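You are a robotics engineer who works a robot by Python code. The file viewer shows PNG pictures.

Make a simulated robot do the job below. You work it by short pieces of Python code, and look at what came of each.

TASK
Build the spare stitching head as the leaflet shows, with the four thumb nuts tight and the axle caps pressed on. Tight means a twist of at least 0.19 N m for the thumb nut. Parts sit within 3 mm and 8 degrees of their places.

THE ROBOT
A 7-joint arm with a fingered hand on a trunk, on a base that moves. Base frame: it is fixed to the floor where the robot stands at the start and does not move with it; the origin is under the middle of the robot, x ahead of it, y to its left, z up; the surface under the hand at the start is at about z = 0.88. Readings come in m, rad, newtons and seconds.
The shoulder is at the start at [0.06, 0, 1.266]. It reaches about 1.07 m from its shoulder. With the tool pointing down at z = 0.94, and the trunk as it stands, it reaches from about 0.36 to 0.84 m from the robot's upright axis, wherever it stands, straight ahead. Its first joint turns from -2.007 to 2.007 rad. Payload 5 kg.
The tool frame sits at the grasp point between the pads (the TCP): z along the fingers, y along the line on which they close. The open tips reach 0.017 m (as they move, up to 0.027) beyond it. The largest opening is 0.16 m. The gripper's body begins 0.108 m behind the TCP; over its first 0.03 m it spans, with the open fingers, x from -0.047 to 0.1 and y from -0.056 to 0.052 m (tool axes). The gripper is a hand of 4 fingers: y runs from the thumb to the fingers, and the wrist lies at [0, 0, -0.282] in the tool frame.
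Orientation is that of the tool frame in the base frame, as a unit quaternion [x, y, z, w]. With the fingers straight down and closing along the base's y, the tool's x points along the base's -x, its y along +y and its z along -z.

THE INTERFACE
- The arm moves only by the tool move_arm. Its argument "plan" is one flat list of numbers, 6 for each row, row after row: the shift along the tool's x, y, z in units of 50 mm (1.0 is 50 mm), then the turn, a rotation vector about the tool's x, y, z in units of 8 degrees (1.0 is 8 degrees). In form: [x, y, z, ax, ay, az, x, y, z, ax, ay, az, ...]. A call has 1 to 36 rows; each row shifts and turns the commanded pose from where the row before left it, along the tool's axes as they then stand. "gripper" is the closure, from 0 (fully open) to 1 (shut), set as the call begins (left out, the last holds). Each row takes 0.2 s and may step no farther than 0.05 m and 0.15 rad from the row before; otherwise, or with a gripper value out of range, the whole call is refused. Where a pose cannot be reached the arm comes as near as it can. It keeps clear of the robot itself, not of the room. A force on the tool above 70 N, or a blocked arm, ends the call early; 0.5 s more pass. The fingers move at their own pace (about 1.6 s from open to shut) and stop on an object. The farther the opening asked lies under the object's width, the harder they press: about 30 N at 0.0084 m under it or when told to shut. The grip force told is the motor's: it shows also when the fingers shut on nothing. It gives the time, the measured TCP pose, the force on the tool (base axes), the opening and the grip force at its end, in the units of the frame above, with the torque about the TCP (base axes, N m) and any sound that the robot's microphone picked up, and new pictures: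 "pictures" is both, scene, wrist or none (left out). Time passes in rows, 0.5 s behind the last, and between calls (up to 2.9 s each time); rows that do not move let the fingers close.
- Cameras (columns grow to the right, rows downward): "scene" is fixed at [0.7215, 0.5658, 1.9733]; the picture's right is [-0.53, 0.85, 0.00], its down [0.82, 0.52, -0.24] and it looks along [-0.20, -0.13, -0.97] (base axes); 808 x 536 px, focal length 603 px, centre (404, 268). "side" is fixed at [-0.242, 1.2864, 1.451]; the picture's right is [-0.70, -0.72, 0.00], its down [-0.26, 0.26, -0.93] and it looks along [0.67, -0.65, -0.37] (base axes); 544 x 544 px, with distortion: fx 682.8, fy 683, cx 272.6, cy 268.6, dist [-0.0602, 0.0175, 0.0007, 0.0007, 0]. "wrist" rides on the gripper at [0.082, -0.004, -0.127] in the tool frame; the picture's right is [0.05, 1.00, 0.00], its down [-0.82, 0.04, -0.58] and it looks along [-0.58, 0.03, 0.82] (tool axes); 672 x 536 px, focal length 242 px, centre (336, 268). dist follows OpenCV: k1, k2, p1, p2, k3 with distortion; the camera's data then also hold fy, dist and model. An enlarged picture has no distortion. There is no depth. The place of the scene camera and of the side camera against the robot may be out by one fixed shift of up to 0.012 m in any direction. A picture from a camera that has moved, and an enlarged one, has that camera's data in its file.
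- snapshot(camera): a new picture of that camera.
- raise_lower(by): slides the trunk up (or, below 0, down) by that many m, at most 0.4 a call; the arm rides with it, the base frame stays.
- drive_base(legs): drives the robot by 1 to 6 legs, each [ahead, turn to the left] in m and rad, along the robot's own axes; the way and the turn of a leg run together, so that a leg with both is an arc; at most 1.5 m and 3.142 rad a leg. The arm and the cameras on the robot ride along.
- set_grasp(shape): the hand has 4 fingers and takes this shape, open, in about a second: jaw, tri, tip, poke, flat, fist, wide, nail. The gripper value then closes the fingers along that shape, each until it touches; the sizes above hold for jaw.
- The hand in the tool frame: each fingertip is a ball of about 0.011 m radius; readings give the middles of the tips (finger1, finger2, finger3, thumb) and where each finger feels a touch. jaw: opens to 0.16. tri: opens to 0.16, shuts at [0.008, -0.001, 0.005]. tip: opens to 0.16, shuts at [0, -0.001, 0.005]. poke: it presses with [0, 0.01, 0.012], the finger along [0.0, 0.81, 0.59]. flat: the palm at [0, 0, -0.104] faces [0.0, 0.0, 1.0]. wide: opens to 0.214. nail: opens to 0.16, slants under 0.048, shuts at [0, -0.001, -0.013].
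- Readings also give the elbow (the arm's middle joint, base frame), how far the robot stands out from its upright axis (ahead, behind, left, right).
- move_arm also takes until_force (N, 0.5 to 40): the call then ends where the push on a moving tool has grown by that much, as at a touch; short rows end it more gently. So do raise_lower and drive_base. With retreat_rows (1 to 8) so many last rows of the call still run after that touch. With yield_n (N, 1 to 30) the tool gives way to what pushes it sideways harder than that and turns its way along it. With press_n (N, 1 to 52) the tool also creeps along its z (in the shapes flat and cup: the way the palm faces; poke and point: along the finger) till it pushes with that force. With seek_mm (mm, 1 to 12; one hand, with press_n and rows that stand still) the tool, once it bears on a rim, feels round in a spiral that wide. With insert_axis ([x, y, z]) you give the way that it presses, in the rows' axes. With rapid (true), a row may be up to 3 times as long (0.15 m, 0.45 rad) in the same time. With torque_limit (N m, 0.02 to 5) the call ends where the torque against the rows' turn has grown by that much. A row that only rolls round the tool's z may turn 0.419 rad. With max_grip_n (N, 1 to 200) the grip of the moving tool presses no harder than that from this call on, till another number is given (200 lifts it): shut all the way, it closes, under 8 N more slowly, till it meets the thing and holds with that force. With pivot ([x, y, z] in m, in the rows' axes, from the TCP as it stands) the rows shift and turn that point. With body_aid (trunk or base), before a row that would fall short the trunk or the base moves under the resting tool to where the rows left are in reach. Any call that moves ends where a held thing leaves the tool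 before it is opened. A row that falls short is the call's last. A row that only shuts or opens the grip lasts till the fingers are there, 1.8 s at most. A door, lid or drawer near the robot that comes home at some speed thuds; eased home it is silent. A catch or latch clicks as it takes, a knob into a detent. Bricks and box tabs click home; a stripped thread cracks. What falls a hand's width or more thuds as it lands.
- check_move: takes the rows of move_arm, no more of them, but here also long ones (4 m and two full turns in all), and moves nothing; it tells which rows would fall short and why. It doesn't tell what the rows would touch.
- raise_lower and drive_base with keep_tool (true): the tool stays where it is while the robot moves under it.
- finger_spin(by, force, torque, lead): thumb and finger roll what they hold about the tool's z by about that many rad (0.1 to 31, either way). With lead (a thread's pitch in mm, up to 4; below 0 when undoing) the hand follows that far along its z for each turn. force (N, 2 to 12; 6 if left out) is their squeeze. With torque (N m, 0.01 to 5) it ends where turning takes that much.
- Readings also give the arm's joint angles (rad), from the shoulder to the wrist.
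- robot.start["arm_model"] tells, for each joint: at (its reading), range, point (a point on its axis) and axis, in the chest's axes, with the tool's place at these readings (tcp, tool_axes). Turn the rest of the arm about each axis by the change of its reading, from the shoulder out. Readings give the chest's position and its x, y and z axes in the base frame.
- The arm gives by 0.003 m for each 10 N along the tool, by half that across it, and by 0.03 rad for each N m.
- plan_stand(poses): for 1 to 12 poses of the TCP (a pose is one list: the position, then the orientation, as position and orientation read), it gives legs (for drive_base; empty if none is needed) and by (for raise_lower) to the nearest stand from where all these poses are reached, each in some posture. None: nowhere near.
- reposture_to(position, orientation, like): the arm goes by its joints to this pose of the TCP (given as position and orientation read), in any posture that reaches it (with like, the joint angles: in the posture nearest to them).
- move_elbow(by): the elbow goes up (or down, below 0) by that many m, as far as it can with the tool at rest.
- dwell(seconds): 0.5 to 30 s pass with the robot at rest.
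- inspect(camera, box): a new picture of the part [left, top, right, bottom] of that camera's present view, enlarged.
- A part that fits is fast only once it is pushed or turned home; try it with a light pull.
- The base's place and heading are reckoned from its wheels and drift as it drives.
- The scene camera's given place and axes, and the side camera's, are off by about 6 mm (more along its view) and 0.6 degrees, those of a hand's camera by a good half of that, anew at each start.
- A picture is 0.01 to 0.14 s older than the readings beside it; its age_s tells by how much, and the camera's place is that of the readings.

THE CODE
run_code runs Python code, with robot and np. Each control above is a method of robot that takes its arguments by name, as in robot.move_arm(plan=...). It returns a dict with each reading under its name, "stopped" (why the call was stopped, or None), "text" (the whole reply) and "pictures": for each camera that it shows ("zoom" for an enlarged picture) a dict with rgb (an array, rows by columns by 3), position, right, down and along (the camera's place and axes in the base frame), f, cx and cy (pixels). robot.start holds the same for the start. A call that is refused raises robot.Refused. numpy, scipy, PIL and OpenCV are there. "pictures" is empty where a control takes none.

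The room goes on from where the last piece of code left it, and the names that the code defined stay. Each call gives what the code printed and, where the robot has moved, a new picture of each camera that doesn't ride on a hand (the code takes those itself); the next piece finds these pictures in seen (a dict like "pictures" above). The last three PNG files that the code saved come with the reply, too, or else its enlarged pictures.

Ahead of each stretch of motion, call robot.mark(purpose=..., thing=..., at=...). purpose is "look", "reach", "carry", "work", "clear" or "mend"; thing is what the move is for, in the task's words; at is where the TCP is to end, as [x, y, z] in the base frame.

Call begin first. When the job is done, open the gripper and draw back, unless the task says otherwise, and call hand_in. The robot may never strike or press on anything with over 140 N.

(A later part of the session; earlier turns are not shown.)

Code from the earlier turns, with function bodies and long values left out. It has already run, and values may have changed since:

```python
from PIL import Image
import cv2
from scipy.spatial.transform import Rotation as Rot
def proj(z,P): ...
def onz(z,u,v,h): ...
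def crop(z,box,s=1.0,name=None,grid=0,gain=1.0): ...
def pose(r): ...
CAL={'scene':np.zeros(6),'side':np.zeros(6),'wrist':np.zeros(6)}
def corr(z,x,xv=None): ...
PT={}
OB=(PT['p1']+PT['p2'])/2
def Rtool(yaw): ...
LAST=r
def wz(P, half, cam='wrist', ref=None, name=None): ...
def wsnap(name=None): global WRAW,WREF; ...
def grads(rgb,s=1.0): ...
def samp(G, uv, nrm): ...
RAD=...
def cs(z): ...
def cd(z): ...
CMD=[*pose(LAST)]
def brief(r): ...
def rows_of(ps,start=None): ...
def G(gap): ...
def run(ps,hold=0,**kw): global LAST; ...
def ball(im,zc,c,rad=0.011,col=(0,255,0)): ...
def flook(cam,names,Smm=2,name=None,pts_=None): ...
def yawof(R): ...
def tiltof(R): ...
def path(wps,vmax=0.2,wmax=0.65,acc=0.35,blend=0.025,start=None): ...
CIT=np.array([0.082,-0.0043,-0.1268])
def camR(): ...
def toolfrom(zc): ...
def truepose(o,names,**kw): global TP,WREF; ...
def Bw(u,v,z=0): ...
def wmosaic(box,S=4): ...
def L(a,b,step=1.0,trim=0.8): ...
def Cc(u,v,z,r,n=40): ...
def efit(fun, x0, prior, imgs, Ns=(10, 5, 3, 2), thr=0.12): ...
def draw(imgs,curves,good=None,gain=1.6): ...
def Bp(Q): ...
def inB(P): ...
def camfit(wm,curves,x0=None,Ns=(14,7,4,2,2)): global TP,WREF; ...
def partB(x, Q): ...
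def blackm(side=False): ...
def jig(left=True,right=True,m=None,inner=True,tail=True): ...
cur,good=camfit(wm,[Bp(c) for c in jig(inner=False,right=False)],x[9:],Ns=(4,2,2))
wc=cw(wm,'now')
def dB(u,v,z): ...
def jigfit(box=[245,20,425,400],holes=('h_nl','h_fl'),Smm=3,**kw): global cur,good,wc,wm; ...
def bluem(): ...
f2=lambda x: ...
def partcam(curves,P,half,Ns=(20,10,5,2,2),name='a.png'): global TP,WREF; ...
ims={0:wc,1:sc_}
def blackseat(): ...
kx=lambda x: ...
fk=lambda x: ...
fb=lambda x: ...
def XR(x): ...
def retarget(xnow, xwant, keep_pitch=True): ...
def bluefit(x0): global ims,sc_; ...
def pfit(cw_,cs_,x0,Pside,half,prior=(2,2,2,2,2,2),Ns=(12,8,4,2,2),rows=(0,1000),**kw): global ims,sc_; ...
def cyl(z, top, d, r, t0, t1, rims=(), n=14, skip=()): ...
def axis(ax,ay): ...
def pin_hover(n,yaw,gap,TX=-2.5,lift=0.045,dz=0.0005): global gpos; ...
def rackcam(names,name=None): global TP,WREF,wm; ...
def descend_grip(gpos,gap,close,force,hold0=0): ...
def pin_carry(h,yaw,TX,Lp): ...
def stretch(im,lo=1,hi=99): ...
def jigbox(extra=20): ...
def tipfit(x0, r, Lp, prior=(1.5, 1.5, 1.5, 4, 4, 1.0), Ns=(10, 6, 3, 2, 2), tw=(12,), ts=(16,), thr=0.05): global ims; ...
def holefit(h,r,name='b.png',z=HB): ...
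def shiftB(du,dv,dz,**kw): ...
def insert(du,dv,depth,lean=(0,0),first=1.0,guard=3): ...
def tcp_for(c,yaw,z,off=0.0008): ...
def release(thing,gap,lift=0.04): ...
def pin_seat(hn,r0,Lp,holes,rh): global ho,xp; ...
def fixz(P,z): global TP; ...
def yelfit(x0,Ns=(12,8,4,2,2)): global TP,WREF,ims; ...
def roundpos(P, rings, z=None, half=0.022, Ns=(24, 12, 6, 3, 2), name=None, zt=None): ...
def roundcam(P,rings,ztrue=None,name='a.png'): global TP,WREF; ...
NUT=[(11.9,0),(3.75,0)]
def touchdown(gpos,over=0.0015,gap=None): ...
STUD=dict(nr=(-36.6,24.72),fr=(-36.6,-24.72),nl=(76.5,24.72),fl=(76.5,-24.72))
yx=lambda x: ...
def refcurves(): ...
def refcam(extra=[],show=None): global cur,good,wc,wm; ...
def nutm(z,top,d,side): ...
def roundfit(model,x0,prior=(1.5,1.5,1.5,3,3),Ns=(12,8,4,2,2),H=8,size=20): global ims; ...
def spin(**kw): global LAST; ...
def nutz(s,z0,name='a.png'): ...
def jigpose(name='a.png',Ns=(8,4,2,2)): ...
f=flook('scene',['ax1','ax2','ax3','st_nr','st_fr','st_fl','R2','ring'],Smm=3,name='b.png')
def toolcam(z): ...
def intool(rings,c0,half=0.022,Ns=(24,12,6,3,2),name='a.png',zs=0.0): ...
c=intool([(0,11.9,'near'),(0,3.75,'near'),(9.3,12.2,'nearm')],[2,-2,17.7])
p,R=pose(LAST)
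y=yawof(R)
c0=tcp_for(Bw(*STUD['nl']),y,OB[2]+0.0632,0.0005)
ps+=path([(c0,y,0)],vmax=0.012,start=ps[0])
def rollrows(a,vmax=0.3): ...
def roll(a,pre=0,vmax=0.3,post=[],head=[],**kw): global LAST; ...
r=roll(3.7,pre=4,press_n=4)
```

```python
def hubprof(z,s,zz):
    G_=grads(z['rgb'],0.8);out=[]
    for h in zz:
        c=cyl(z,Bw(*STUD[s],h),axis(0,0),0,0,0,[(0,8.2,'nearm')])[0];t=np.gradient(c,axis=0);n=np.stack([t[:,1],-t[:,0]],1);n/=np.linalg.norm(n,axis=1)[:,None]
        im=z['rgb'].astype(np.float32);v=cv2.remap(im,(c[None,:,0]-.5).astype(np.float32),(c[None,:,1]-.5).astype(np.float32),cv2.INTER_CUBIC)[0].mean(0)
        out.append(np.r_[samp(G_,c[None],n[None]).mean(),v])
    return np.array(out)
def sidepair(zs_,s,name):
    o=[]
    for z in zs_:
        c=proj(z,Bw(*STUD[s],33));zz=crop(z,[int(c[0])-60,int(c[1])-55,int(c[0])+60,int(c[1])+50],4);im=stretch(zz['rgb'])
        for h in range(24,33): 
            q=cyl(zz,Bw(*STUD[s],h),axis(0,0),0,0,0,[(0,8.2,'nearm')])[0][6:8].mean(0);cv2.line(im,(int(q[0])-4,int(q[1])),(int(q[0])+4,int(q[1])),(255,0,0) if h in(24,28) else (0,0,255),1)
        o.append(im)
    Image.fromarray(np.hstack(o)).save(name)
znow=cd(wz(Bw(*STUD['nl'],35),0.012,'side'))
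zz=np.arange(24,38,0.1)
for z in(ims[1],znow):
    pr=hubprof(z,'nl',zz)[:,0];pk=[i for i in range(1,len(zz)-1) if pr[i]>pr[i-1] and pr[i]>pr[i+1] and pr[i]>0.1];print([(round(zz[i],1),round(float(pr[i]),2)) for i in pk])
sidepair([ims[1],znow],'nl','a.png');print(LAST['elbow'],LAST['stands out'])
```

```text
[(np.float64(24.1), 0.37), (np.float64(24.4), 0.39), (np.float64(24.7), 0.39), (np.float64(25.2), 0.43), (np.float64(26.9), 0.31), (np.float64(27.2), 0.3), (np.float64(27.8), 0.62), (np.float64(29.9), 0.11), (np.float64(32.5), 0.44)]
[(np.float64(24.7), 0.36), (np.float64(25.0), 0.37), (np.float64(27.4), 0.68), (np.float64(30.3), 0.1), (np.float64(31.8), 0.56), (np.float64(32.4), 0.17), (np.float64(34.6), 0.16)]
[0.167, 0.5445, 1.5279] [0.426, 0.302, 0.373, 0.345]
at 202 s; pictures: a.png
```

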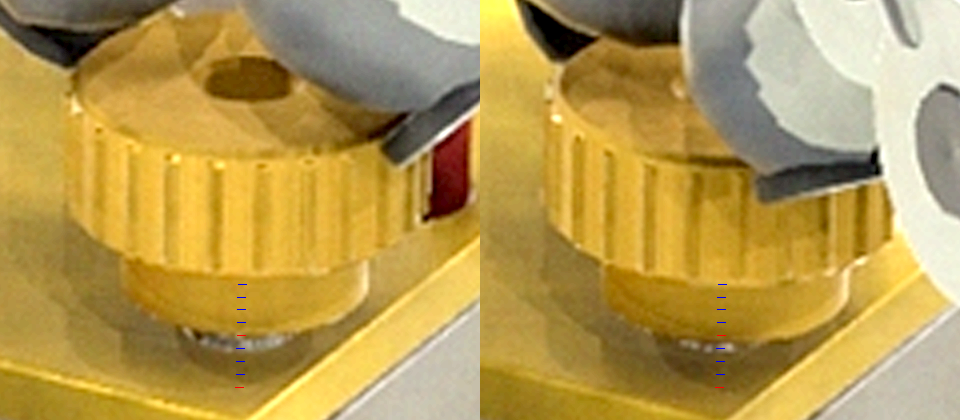

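```python
def hubz(s,lo=23.5,hi=31):
    z=cd(wz(Bw(*STUD[s],35),0.012,'side'));zz=np.arange(lo,hi+5,0.1);pr=hubprof(z,s,zz)[:,0]
    pk=[(round(float(zz[i]),1),round(float(pr[i]),2)) for i in range(1,len(zz)-1) if pr[i]==pr[max(0,i-4):i+5].max() and pr[i]>0.15];print('hub edges',pk);return z
def zrow(mm): return [0,0,float(mm/50),0,0,0]   # along the tool: + is down
def rewind(a,lift=5,lower=3.5): return roll(-a,head=zrow(-lift),post=zrow(lower),vmax=0.38)
ZS=[]
r=rewind(6.7)
r=roll(6.3,pre=3,press_n=4);ZS.append(hubz('nl'))
r=rewind(6.3)
r=roll(6.3,pre=3,press_n=4);ZS.append(hubz('nl'));print(r['fingertips'])
sidepair(ZS,'nl','a.png')
```

```text
t 203.1 pos [0.4691 0.504  0.9976] yaw -188.35 tilt [ 1. -4.] F [-0.2, -0.3, -0.3] T [-0.04, 0.0, 0.0] gap 0.0012 grip 2.8 | read-cmd mm [-2.   2.2  1.8] 
  tips [-0.0002, 0.0102, 0.005] [0.0002, -0.0096, 0.0043] q [-1.682, 0.763, -1.223, 2.384, 0.85, 0.949, 2.812] chest z 1.267 ["joints allow a turn about the tool's z of: [0.873, -6.283]", 'stopped in row 4: the held thing left the tool; the commanded pose is now the measured one']
STOPPED stopped in row 4: the held thing left the tool; the commanded pose is now the measured one
t 205.5 pos [0.4698 0.5048 0.9926] yaw -247.04 tilt [4. 1.] F [0.3, 5.2, 16.2] T [0.06, -0.05, -0.01] gap 0.0032 grip 2.8 | read-cmd mm [-1.3  3.  -3.2] 
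  tips [-0.0002, 0.0142, 0.006] [0.0001, -0.0054, 0.0011] q [-1.798, 1.848, -1.698, 2.384, 0.798, 2.358, 3.014] chest z 1.2687 ['touch: [-, [0.0001, 0.0093, 0.0114], -, [0.0, -0.0033, 0.0125]]', "out of reach, approached as far as the arm can: row 8 (row 8: the arm would meet the robot's body; short by 0.0 m and 0.192 rad)", "joints allow a turn about the tool's z of: [0.0, -6.283]"]
hub edges [(25.3, 0.43), (27.5, 0.38), (29.7, 0.17), (32.9, 0.19), (34.3, 0.29)]
t 210.0 pos [0.4695 0.5035 0.9957] yaw -245.99 tilt [-0.  2.] F [-3.5, 1.9, 21.6] T [0.05, 0.06, -0.01] gap 0.0039 grip 3.4 | read-cmd mm [-1.6  1.7 -0.1] 
  tips [-0.0002, 0.0142, 0.006] [0.0001, -0.0052, 0.0011] q [-1.51, 0.581, -0.998, 2.384, 0.726, 0.724, -2.253] chest z 1.269 ['touch: [-, [0.0008, 0.0117, 0.0159], -, [0.0012, -0.0057, 0.015]]', "joints allow a turn about the tool's z of: [6.109, -2.443]"]
t 216.4 pos [0.4686 0.5028 0.9943] yaw -246.82 tilt [-1. -4.] F [-1.7, 3.0, 3.1] T [0.03, 0.01, 0.04] gap 0.0025 grip 3.7 | read-cmd mm [-2.5  1.  -1.5] 
  tips [0.0005, 0.0143, 0.0065] [-0.0002, -0.0071, 0.0024] q [-1.799, 1.819, -1.691, 2.382, 0.803, 2.313, 3.035] chest z 1.2681 ['touch: [-, [-0.003, 0.0109, 0.0182], -, [-0.0018, -0.0078, 0.0159]]', "joints allow a turn about the tool's z of: [0.0, -6.283]"]
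hub edges [(25.3, 0.25), (26.9, 0.31), (29.0, 0.28), (35.0, 0.17)]
[[0.0302, 0.1114, -0.0042], [0.0005, 0.0143, 0.0065], [-0.0302, 0.1098, -0.0044], [-0.0002, -0.0071, 0.0024]]
at 216 s; pictures: scene, side, a.png
```

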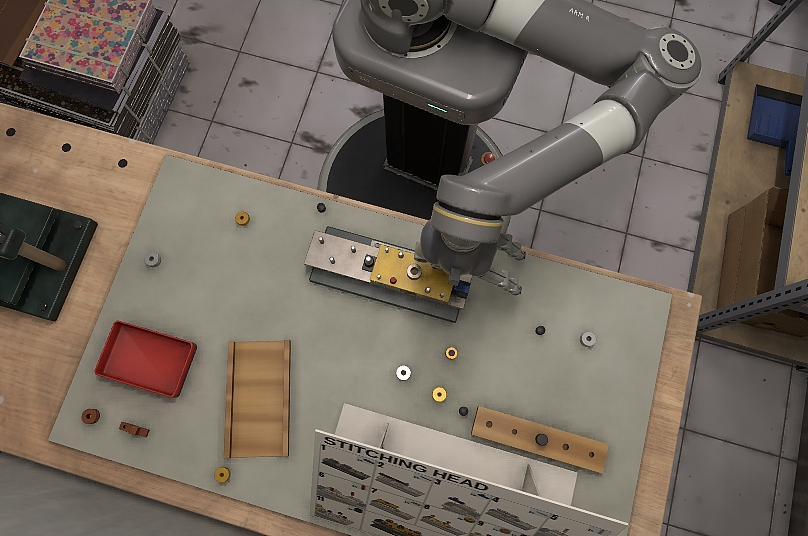

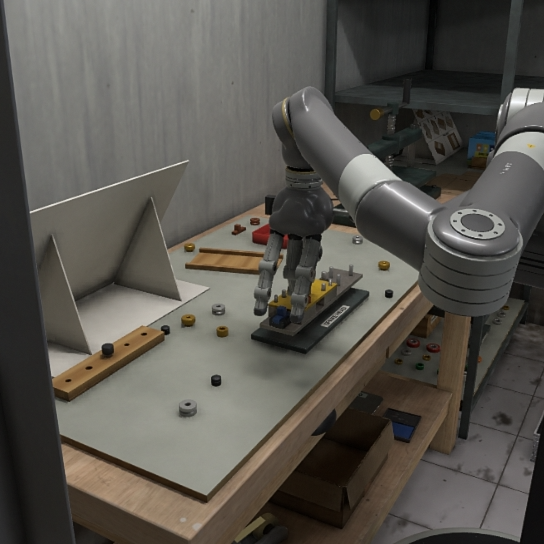

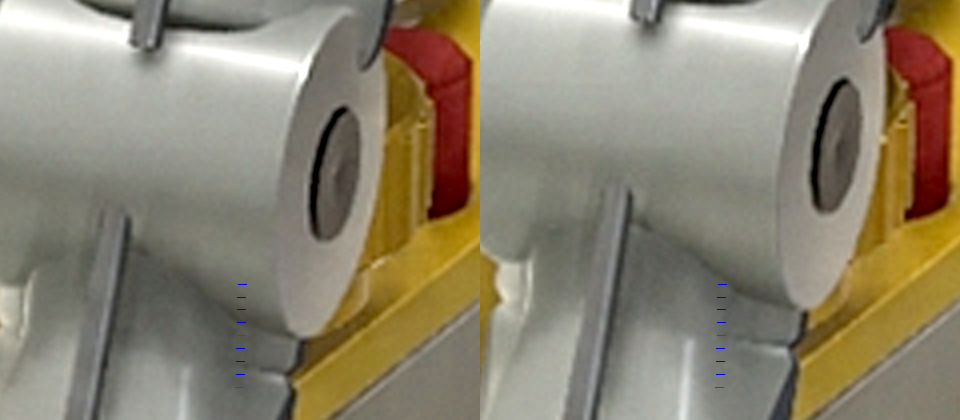

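```python
robot.mark(purpose='mend',thing='thumb nut',at=[float(x) for x in Bw(*STUD['nl'],67)])
CMD[0],CMD[1]=pose(LAST)
plan=zrow(-3)+zrow(-3)+rollrows(-7.0,0.38);print(robot.check_move(plan=plan)['text'].split('\n')[0])
r=roll(-7.0,head=zrow(-3)+zrow(-3),vmax=0.38,gripper=G(0.006));print(r['elbow'],r['fingertips'])
ZS=[znow,hubz('nl')];sidepair(ZS,'nl','a.png')
zs=wz(Bw(20,0,30),0.06,'side',name='b.png')
```

```text
every row is in reach
t 221.3 pos [0.4682 0.5028 0.9994] yaw -205.48 tilt [-1. -3.] F [0.1, 0.4, 0.2] T [-0.01, -0.01, 0.03] gap 0.0050 grip 0.0 | read-cmd mm [-0.4  0.   5.1] 
  tips [0.0001, 0.0135, 0.0074] [0.0003, -0.0146, 0.004] q [-1.351, 0.456, -0.81, 2.384, 0.51, 0.62, -2.721] chest z 1.2683 ["joints allow a turn about the tool's z of: [6.283, -1.745]"]
[0.2477, 0.4514, 1.6012] [[0.0303, 0.1256, -0.015], [0.0001, 0.0135, 0.0074], [-0.03, 0.1242, -0.0151], [0.0003, -0.0146, 0.004]]
hub edges [(25.1, 0.42), (27.5, 0.66), (29.3, 0.15), (32.2, 0.55)]
at 221 s; pictures: scene, side, a.png, b.png
```

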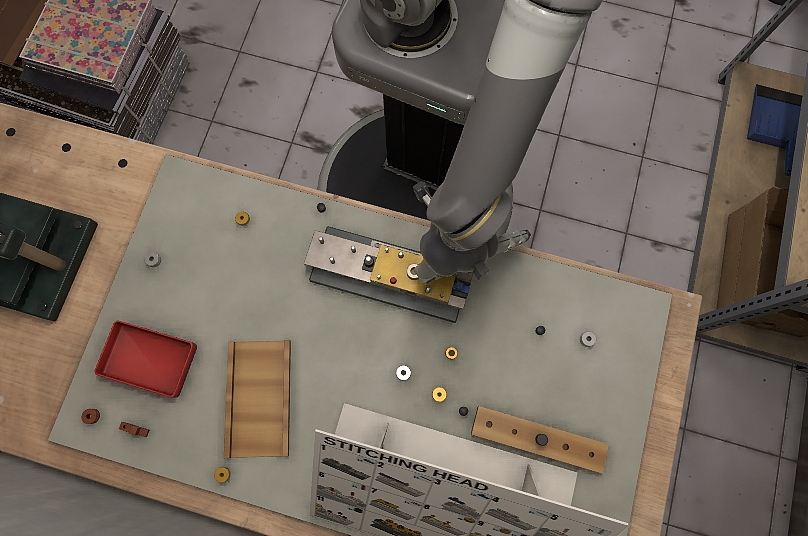

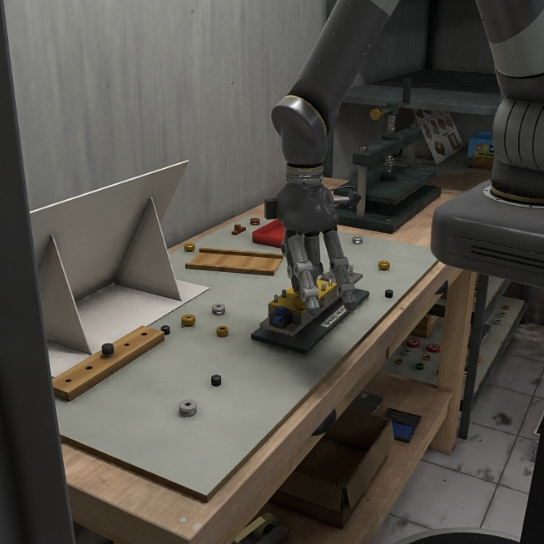

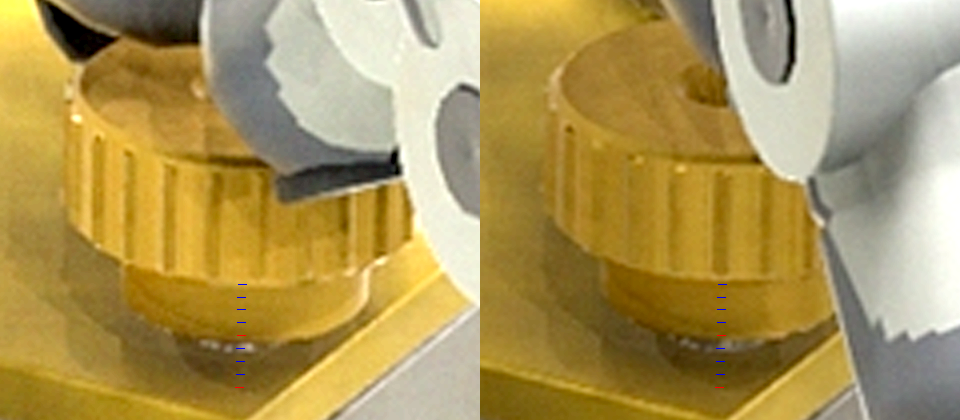

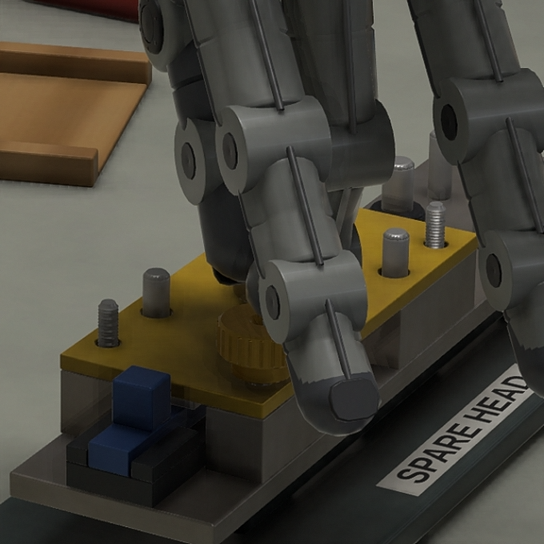

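```python
c=intool([(0,11.9,'near'),(0,3.75,'all'),(9.3,12.2,'nearm')],[0,-1.5,23.0],name='b.png',zs=1.0)
robot.mark(purpose='work',thing='thumb nut',at=[float(x) for x in Bw(*STUD['nl'],60)])
d=np.clip([c[0],c[1]+0.5],-2.5,2.5)
r=roll(5.5,head=[float(d[0]/50),float(d[1]/50),0.05,0,0,0],pre=3,press_n=4,vmax=0.3);print(r['elbow'],r['fingertips'])
ZS=[ZS[-1],hubz('nl')];sidepair(ZS,'nl','a.png')
```

```text
in tool [-1.02  0.1  22.26] inl 0.64
t 227.3 pos [0.4685 0.5023 0.9946] yaw -160.94 tilt [-1. -4.] F [-2.7, -1.6, 5.1] T [-0.07, 0.06, 0.05] gap 0.0056 grip 0.1 | read-cmd mm [-0.1 -0.5  0.3] 
  tips [0.0001, 0.0141, 0.0063] [0.0003, -0.0146, 0.004] q [-1.815, 1.398, -1.524, 2.384, 0.965, 1.695, 1.874] chest z 1.2683 ['touch: [-, [-0.0013, 0.0113, 0.0172], -, -]', "joints allow a turn about the tool's z of: [1.396, -6.283]"]
[0.0976, 0.6272, 1.335] [[0.0303, 0.1256, -0.015], [0.0001, 0.0141, 0.0063], [-0.03, 0.1242, -0.0151], [0.0003, -0.0146, 0.004]]
hub edges [(24.7, 0.37), (27.4, 0.59), (31.5, 0.51)]
at 227 s; pictures: scene, side, b.png, a.png
```

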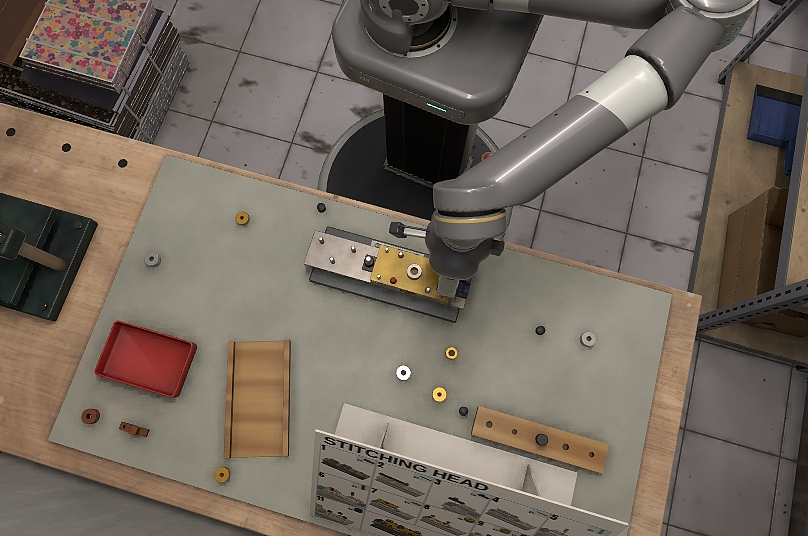

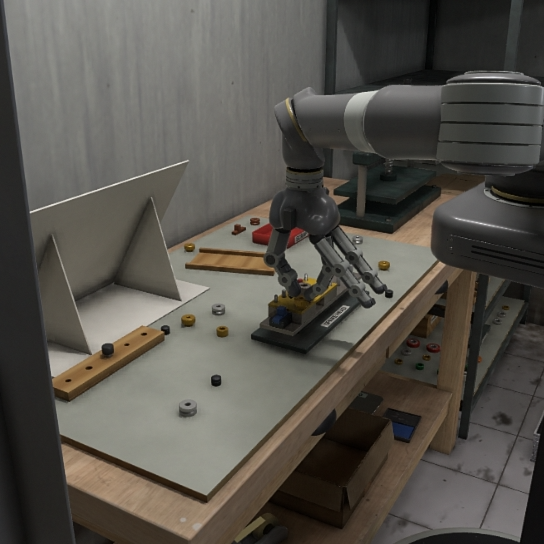

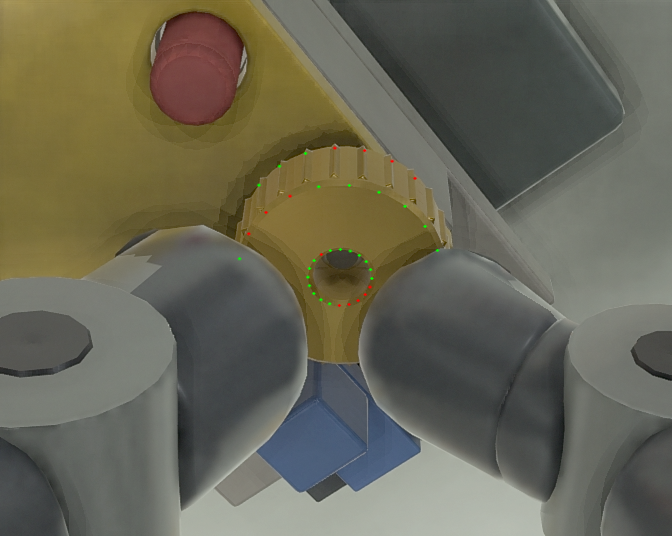

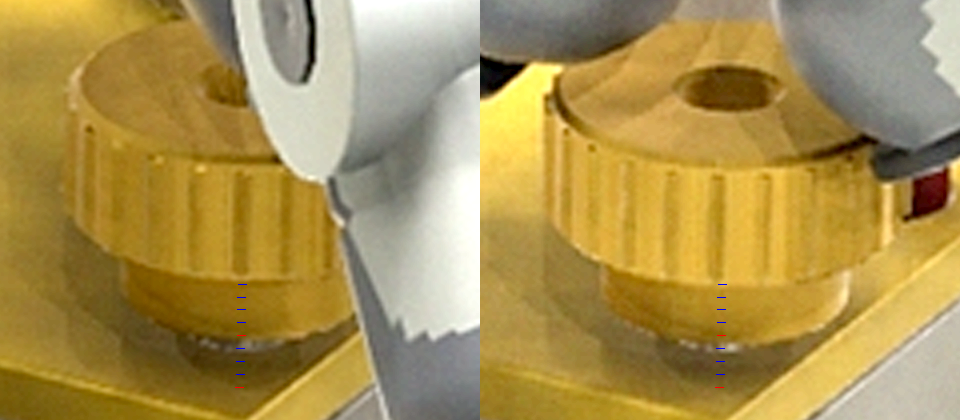

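```python
robot.mark(purpose='mend',thing='thumb nut',at=[float(x) for x in Bw(*STUD['nl'],45)])
CMD[0],CMD[1]=pose(LAST)
r=roll(-np.radians(168),head=zrow(-3)+zrow(-4),vmax=0.38)
r=robot.move_elbow(by=0.25);LAST=r;brief(r);print(r['elbow'])
c=intool([(0,11.9,'near'),(0,3.75,'all'),(9.3,12.2,'nearm')],[0,-1,24.5],name='b.png',zs=1.0)
```

```text
t 230.2 pos [0.469  0.5045 0.999 ] yaw 7.54 tilt [ 0. -3.] F [0.4, -1.0, 0.0] T [-0.03, 0.02, -0.03] gap 0.0062 grip 0.1 | read-cmd mm [0.5 2.2 4.4] 
  tips [0.0007, 0.0135, 0.0058] [0.0003, -0.0146, 0.004] q [-1.672, 0.754, -1.208, 2.382, 0.85, 0.935, -0.597] chest z 1.2689 ["joints allow a turn about the tool's z of: [4.363, -4.189]"]
t 232.1 pos [0.4697 0.5036 0.9988] yaw 7.29 tilt [-1. -2.] F [-0.3, 0.2, 0.2] T [0.01, 0.03, 0.01] gap 0.0062 grip 0.0 | read-cmd mm [1.2 1.3 4.2] 
  tips [0.0007, 0.0135, 0.0058] [0.0003, -0.0146, 0.004] q [-1.087, 0.374, -0.515, 2.382, 0.274, 0.539, 0.105] chest z 1.2691 ['out of reach, approached as far as the arm can: row 1']
[0.2787, 0.4169, 1.6155]
in tool [-1.81 -0.38 24.99] inl 0.50
at 232 s; pictures: scene, side, b.png
```

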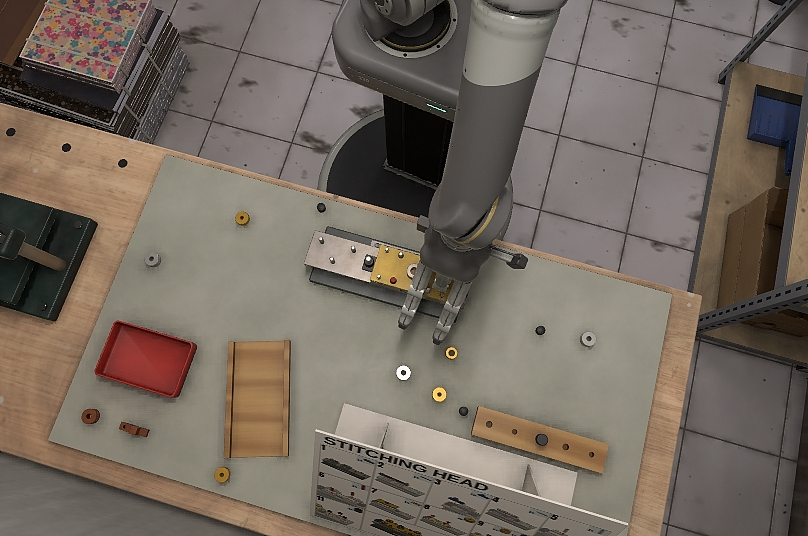

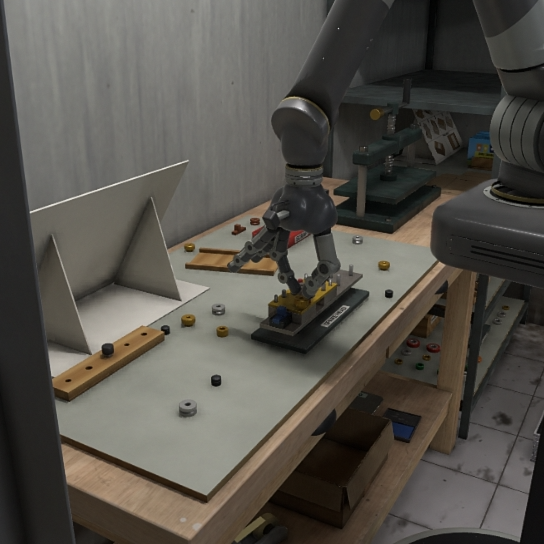

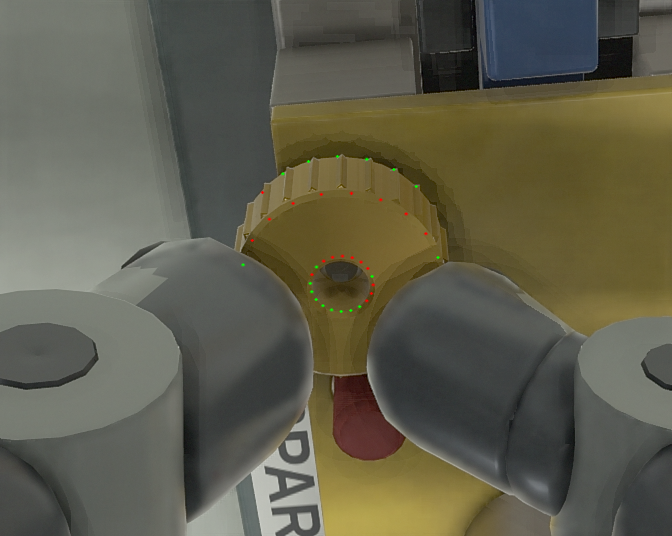

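```python
refcam()
y=yawof(TP[1]);CMD[0]=TP[0].copy();CMD[1]=Rtool(y)
CMD[0][2]=0.5*(TP[0][2]+pose(LAST)[0][2]-0.0007)
g=tcp_for(Bw(*STUD['nl']),y,OB[2]+0.0440,0.001)
ps=[(CMD[0].copy(),CMD[1].copy())]*2+path([(np.r_[g[:2],g[2]+0.015],y,0),(g,y,0)],vmax=0.02,blend=0.003)
r=run(ps,gripper=G(0.031),until_force=2.5)
refcam();tz=inB(TP[0])[2]
c=intool([(0,11.9,'nearm'),(0,11.9,'farm'),(0,3.75,'all')],[0,-1,tz-43.0],name='b.png')
ZS=[hubz('nl')];sidepair(ZS,'nl','a.png')
```

```text
cam [ 1.27  0.49  4.33  0.85  0.32 -2.05] sd [0.35 0.24 0.17 0.86 1.51 1.15] inl 245/434
true tcp B [75.11 24.25 62.88] yaw 7.18 tx -0.02 pitch -0.12 true-read [ 1.7 -3.1 -3.4] true-cmd [ 2.9 -1.8  0.8]
t 234.5 pos [0.47   0.5057 0.9793] yaw 7.29 tilt [-3. -3.] F [0.0, 0.9, -0.1] T [-0.03, 0.0, -0.03] gap 0.0313 grip 0.0 | read-cmd mm [-1.6  3.9  2.7] 
  tips [-0.0001, 0.0263, 0.0063] [0.0004, -0.0286, 0.0041] q [-1.04, 0.428, -0.461, 2.379, 0.347, 0.485, 0.066] chest z 1.2687 ["joints allow a turn about the tool's z of: [4.363, -4.363]"]
cam [ 2.31  0.3   4.12  0.22  1.2  -1.37] sd [0.33 0.2  0.15 0.77 1.52 1.11] inl 223/434
true tcp B [76.51 23.71 43.23] yaw 7.21 tx 0.19 pitch -0.13 true-read [ 1.6 -3.7 -3.5] true-cmd [-0.   0.1 -0.8]
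in tool [-1.45 -0.88  0.23] inl 0.62
hub edges [(24.3, 0.31), (27.2, 0.58), (31.6, 0.45)]
at 234 s; pictures: scene, side, b.png, a.png
```

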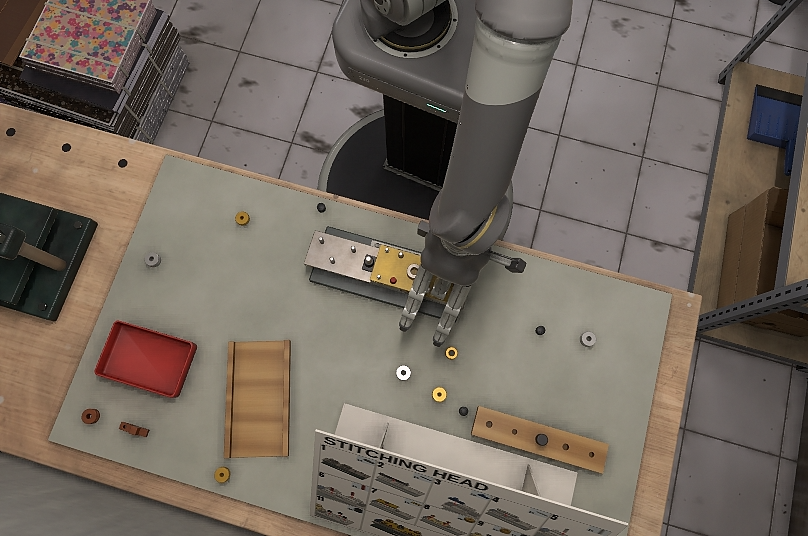

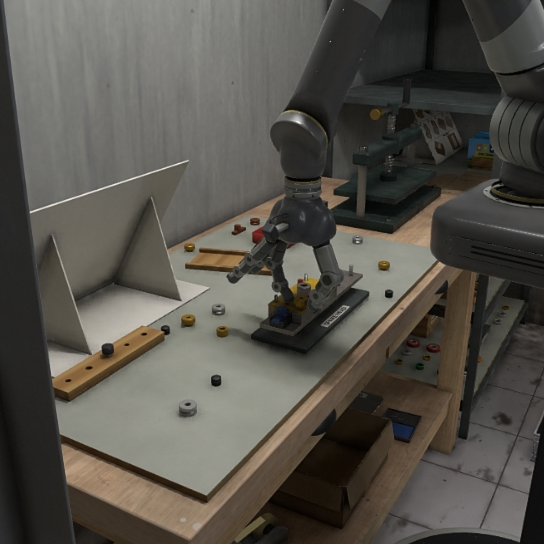

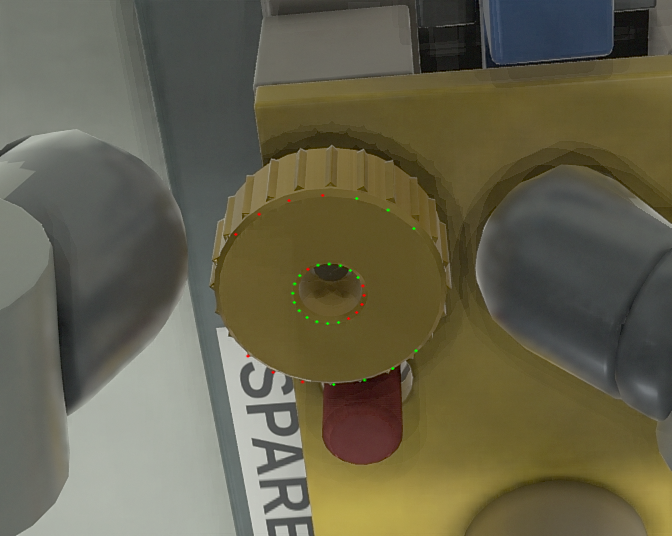

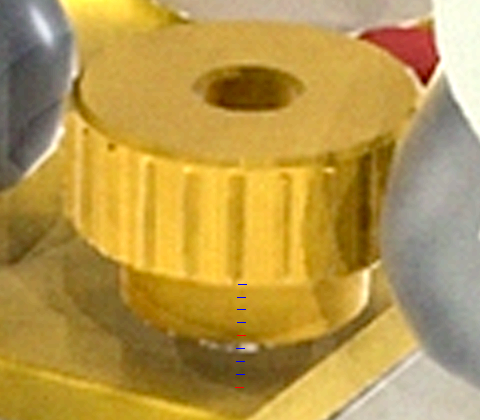

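```python
zs=cd(wz(Bw(*STUD['nl'],40),0.02,'side'));c_=proj(zs,Bw(*STUD['nl'],42));zz=crop(zs,[c_[0]-170,c_[1]-130,c_[0]+170,c_[1]+110],3,gain=1.6)
im=zz['rgb'].copy();tips=np.array(LAST['fingertips'])[[1,3]]
for q in TP[0]+tips@TP[1].T: ball(im,zz,q)
for q in pose(LAST)[0]+tips@TP[1].T: ball(im,zz,q,col=(255,0,0))
Image.fromarray(im).save('a.png')
Image.fromarray(draw({0:wc},cur,good)[0]).save('b.png')
```

```text
at 234 s; pictures: a.png, b.png
```

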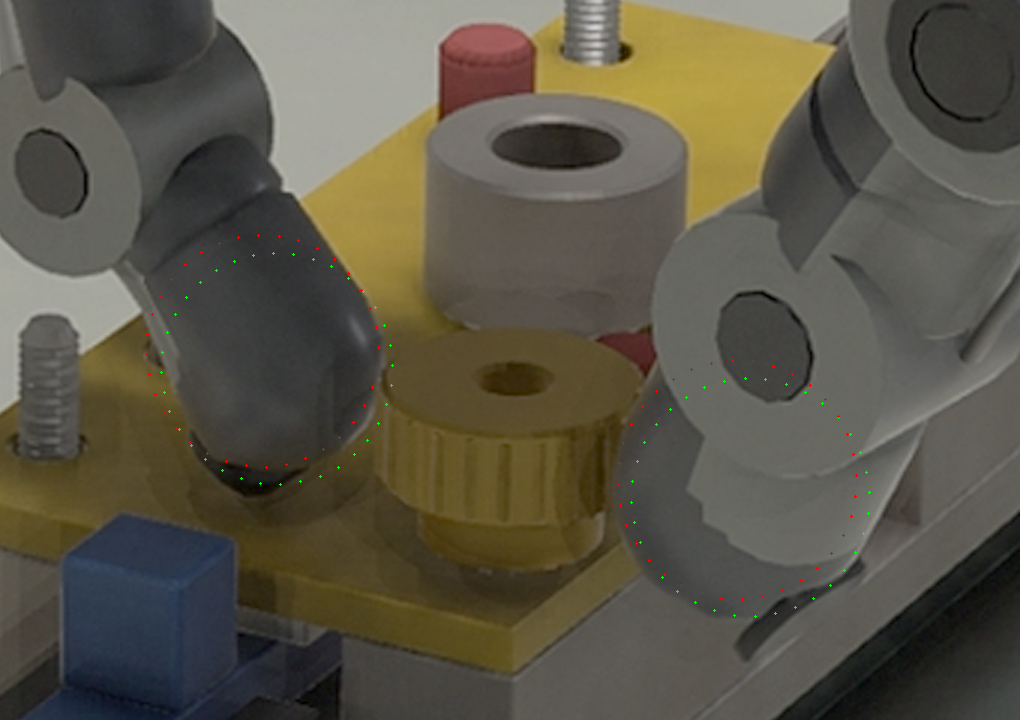

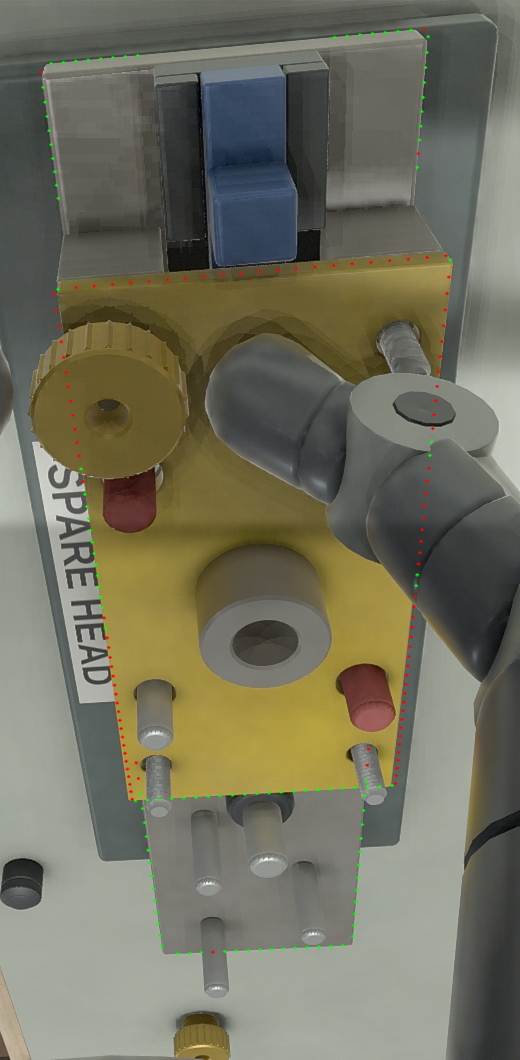

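```python
import inspect as _i
wsnap('w.png')
z=hubz('nl');Image.fromarray(stretch(z['rgb'])).save('a.png')
z=wz(Bw(*STUD['nl'],40),0.035,'wrist',name='b.png')
```

```text
hub edges [(24.4, 0.31), (27.2, 0.57), (31.6, 0.46)]
at 234 s; pictures: w.png, a.png, b.png
```

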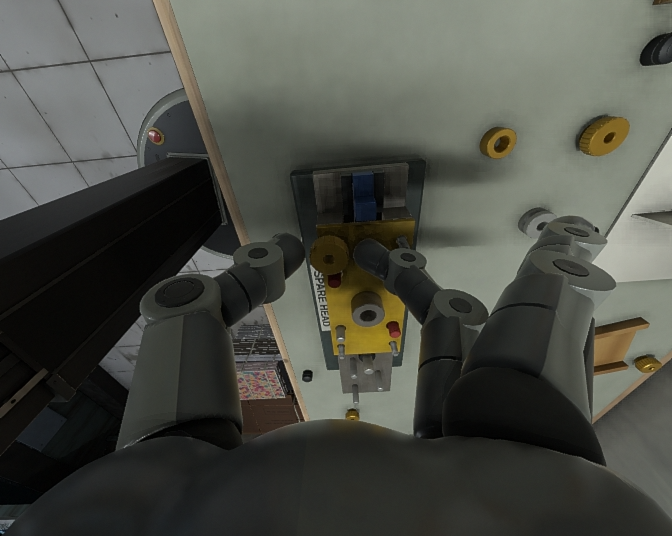

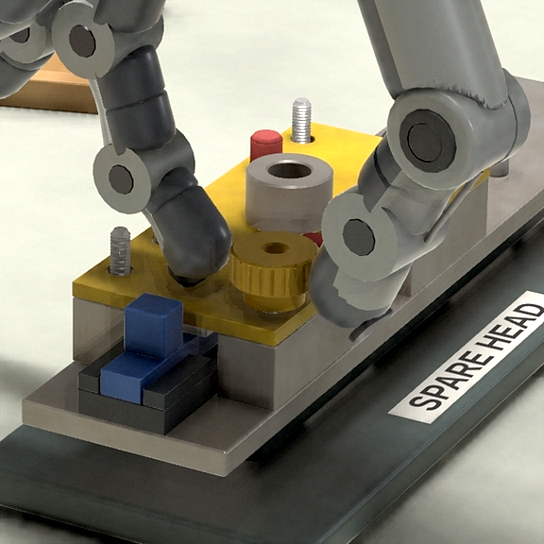

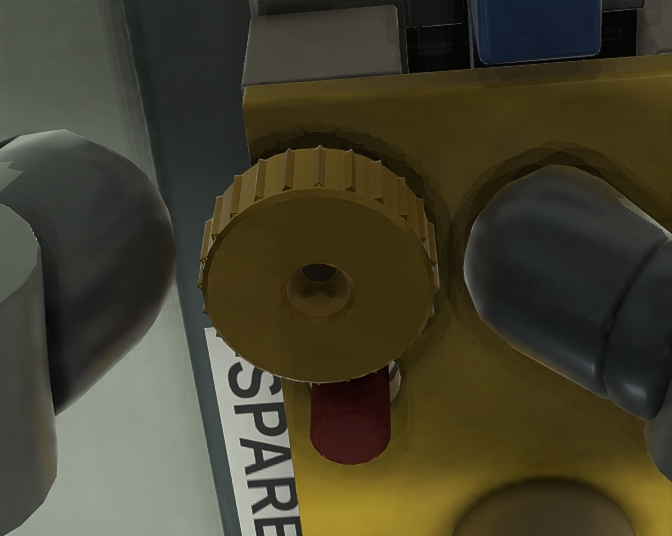

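```python
robot.mark(purpose='work',thing='thumb nut',at=[float(x) for x in pose(LAST)[0]])
r=run([],hold=1,gripper=G(0.018),max_grip_n=12)
print(r['ft_force'],r['ft_torque'],r['finger_gap'],r['gripper_force'])
wz0=wz(Bw(*STUD['nl'],40),0.035,'wrist')
r=spin(by=6.3,force=6)
print(r['text'])
wsnap('w.png')
z=hubz('nl');Image.fromarray(stretch(z['rgb'])).save('a.png')
z=wz(Bw(*STUD['nl'],40),0.035,'wrist',name='b.png')
```

```text
t 235.6 pos [0.4699 0.5058 0.9794] yaw 7.29 tilt [-3. -0.] F [0.4, 0.5, 0.0] T [0.02, 0.01, -0.02] gap 0.0231 grip 6.3 | read-cmd mm [-1.7  4.   2.8] 
  tips [0.0007, 0.0216, 0.006] [-0.0001, -0.023, 0.0036] q [-1.038, 0.428, -0.461, 2.379, 0.349, 0.485, 0.066] chest z 1.2687 ['mean force: [0.17, 0.37, -0.17]', 'touch: [-, [-0.0018, 0.0117, 0.006], -, [-0.0029, -0.0121, 0.0039]]', "joints allow a turn about the tool's z of: [4.363, -4.363]"]
[0.4, 0.5, 0.0] [0.02, 0.01, -0.02] 0.0231 6.3
t 286.6 pos [0.4701 0.5023 0.9798] yaw 4.62 tilt [-0.  8.] F [-0.5, 1.1, 0.0] T [-0.02, -0.01, -0.03] gap 0.0301 grip 0.2 | read-cmd mm [-1.5  0.5  3.2] 
  tips [0.0005, 0.0262, 0.007] [0.0002, -0.028, 0.0037] q [-0.843, 0.393, -0.257, 2.389, 0.173, 0.44, 0.284] chest z 1.2687 ['mean force: [-0.05, -0.15, -0.16]', 'fingers rolled: 6.301', 'strokes: 7']
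clock: 286.6
position: [0.4701, 0.5023, 0.9798]
orientation: [0.678, 0.735, 0.003, -0.003]
ft_force: [-0.5, 1.1, 0.0]
mean force: [-0.05, -0.15, -0.16]
ft_torque: [-0.02, -0.01, -0.03]
finger_gap: 0.0301
gripper_force: 0.2
shape: tip
fingertips: [[0.03, 0.12, -0.0112], [0.0005, 0.0262, 0.007], [-0.0305, 0.1247, -0.0155], [0.0002, -0.028, 0.0037]]
joint angles: [-0.843, 0.393, -0.257, 2.389, 0.173, 0.44, 0.284]
elbow: [0.3152, 0.4053, 1.6132]
trunk travel left (down, up): [-0.878, 0.112]
robot x, y, heading: [0.1394, 0.2484, 0.14]
stands out: [0.496, 0.302, 0.345, 0.345]
chest position: [0.1442, 0.2504, 1.2687]
chest axes: [[0.9906, 0.137, 0.0], [-0.137, 0.9906, -0.0002], [0.0, 0.0002, 1.0]]
fingers rolled: 6.301
strokes: 7
hub edges [(24.0, 0.31), (26.2, 0.55), (27.8, 0.23), (30.9, 0.57)]
at 287 s; pictures: scene, side, w.png, a.png, b.png
```

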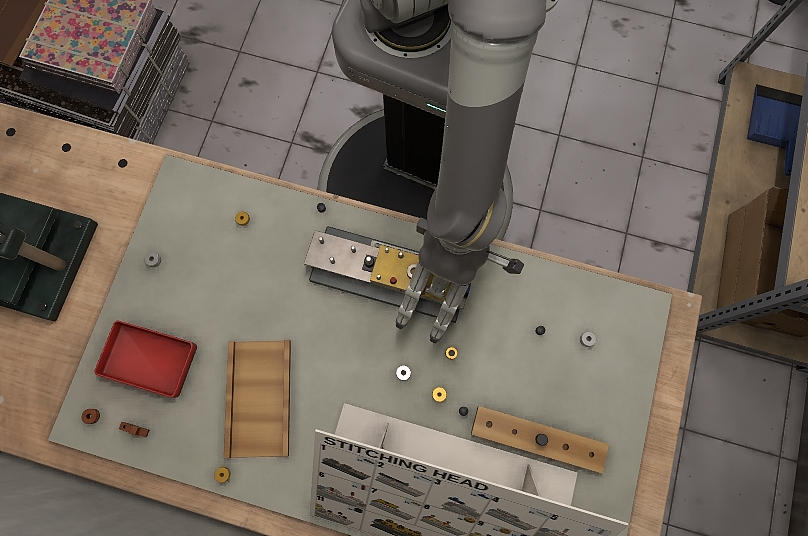

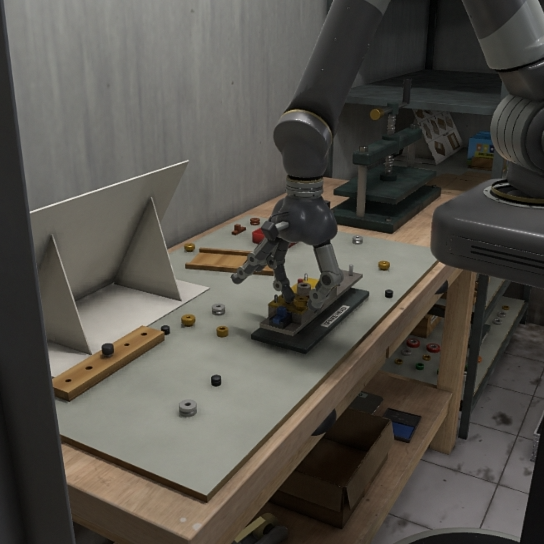

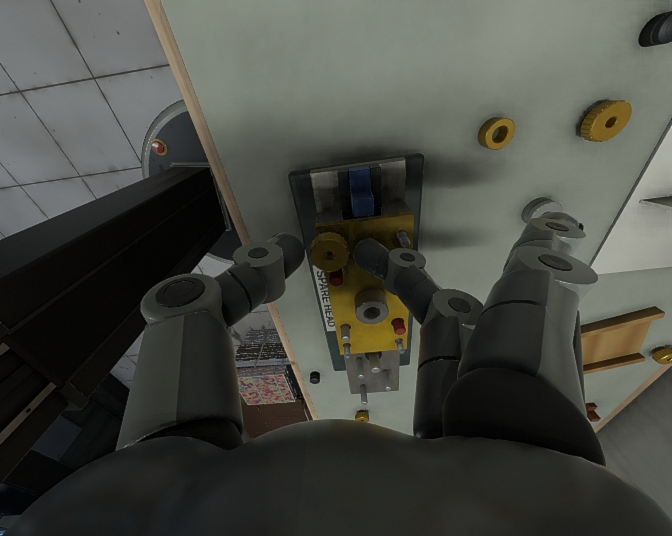

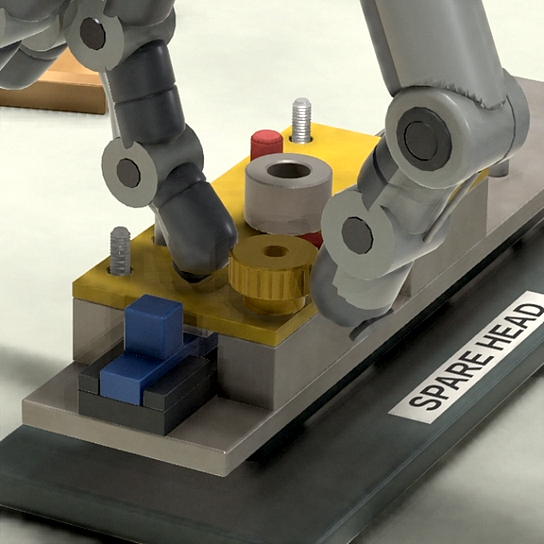

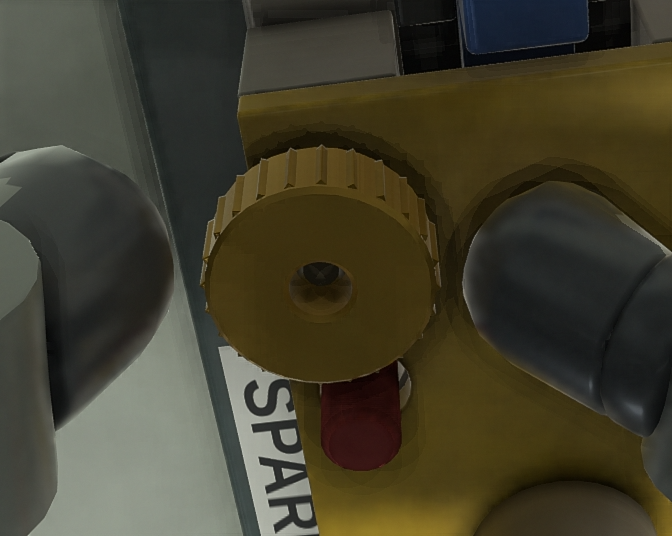

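```python
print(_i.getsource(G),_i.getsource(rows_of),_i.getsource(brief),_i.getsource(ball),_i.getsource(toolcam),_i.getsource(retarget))
print(NUT, CMD[0],pose(LAST)[0])
for zt in (1.5,3.0,4.5):
    x=intool(NUT,[0,-1,zt],Ns=(10,6,3,2))
x=intool(NUT,[0,-1,3],Ns=(10,6,3,2),zs=3)
for k in range(3):
    r=robot.snapshot(camera='wrist');print({k:r[k] for k in r if k not in('pictures','text')} if k==0 else '')
```

```text
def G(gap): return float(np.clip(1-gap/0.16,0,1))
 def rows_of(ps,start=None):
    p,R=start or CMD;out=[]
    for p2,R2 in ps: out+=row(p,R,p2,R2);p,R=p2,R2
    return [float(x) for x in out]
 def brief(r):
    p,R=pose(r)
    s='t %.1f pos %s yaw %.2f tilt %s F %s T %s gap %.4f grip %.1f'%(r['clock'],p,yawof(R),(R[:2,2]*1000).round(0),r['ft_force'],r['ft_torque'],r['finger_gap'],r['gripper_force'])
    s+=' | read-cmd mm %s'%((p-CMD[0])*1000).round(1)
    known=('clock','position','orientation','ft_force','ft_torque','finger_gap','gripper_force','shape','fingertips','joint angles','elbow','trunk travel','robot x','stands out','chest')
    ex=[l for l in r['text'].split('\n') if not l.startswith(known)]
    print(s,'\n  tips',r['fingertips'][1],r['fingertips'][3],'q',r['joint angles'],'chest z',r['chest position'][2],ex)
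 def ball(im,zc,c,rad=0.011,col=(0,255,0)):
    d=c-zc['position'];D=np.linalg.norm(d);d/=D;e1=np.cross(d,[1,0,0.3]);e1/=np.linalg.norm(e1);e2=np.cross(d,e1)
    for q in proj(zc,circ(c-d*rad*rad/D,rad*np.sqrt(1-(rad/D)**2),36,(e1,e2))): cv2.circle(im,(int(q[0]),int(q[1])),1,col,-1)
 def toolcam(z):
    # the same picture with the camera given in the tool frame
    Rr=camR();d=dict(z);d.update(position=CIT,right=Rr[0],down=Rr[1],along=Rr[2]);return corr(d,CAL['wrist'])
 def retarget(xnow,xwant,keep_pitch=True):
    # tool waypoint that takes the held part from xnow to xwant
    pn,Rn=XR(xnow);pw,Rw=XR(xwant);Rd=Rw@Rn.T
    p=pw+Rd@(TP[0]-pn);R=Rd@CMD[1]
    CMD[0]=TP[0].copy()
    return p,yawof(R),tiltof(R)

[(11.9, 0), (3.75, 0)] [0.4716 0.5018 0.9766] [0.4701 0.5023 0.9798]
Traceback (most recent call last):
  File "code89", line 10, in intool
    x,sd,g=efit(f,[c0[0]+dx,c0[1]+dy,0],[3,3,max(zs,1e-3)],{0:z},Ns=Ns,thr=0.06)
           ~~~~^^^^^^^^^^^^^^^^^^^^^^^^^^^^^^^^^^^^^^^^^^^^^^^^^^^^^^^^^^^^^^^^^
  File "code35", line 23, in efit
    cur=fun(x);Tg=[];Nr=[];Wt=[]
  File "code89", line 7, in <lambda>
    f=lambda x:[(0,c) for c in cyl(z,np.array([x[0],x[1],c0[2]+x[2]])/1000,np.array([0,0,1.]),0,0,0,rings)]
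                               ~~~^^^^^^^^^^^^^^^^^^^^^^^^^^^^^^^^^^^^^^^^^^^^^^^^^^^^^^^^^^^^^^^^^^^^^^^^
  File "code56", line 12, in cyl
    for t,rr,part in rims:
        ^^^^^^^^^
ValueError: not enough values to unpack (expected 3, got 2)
at 287 s; pictures: 790_zoom.png
```

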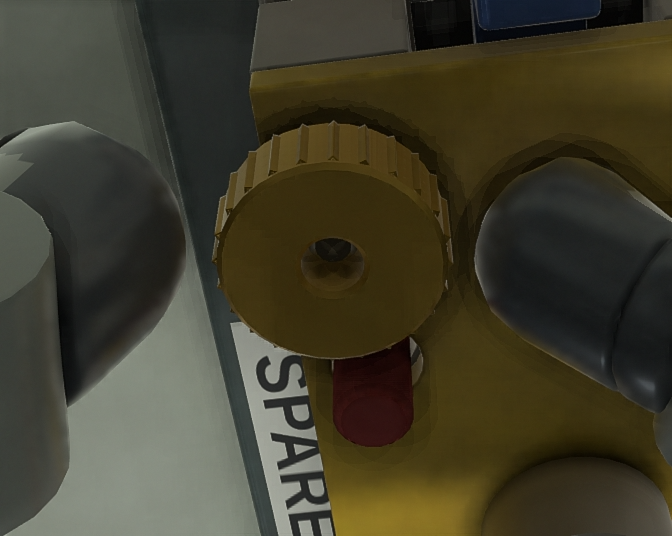

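```python
NUTR=[(0,11.9,'all'),(0,3.75,'all')]
for zt in (1.5,3.0,4.5):
    x=intool(NUTR,[0,-1,zt],Ns=(10,6,3,2))
x=intool(NUTR,[0,-1,3],Ns=(10,6,3,2),zs=3)
p,R=pose(LAST);z=toolcam(wz(p+R@np.array([0,0,0.004]),0.035));im=stretch(z['rgb'])
ball(im,z,np.array([0.0,0.026,0.006]));ball(im,z,np.array([0.0,-0.028,0.004]))
Image.fromarray(im).save('b.png')
refcam(show='c.png')
```

```text
in tool [ 0.1  -0.73  1.5 ] inl 0.66
in tool [-0.85 -0.62  3.  ] inl 0.60
in tool [-1.65 -0.73  4.5 ] inl 0.55
in tool [-0.28 -0.68  2.09] inl 0.68
cam [ 2.3   0.65  4.26 -0.84 -0.02 -0.14] sd [0.34 0.2  0.19 0.77 1.6  1.11] inl 255/434
true tcp B [73.99 24.07 43.86] yaw 4.72 tx -0.01 pitch 0.61 true-read [ 1.8 -2.9 -3.4] true-cmd [ 0.3 -2.4 -0.1]
at 287 s; pictures: a.png, b.png, c.png
```

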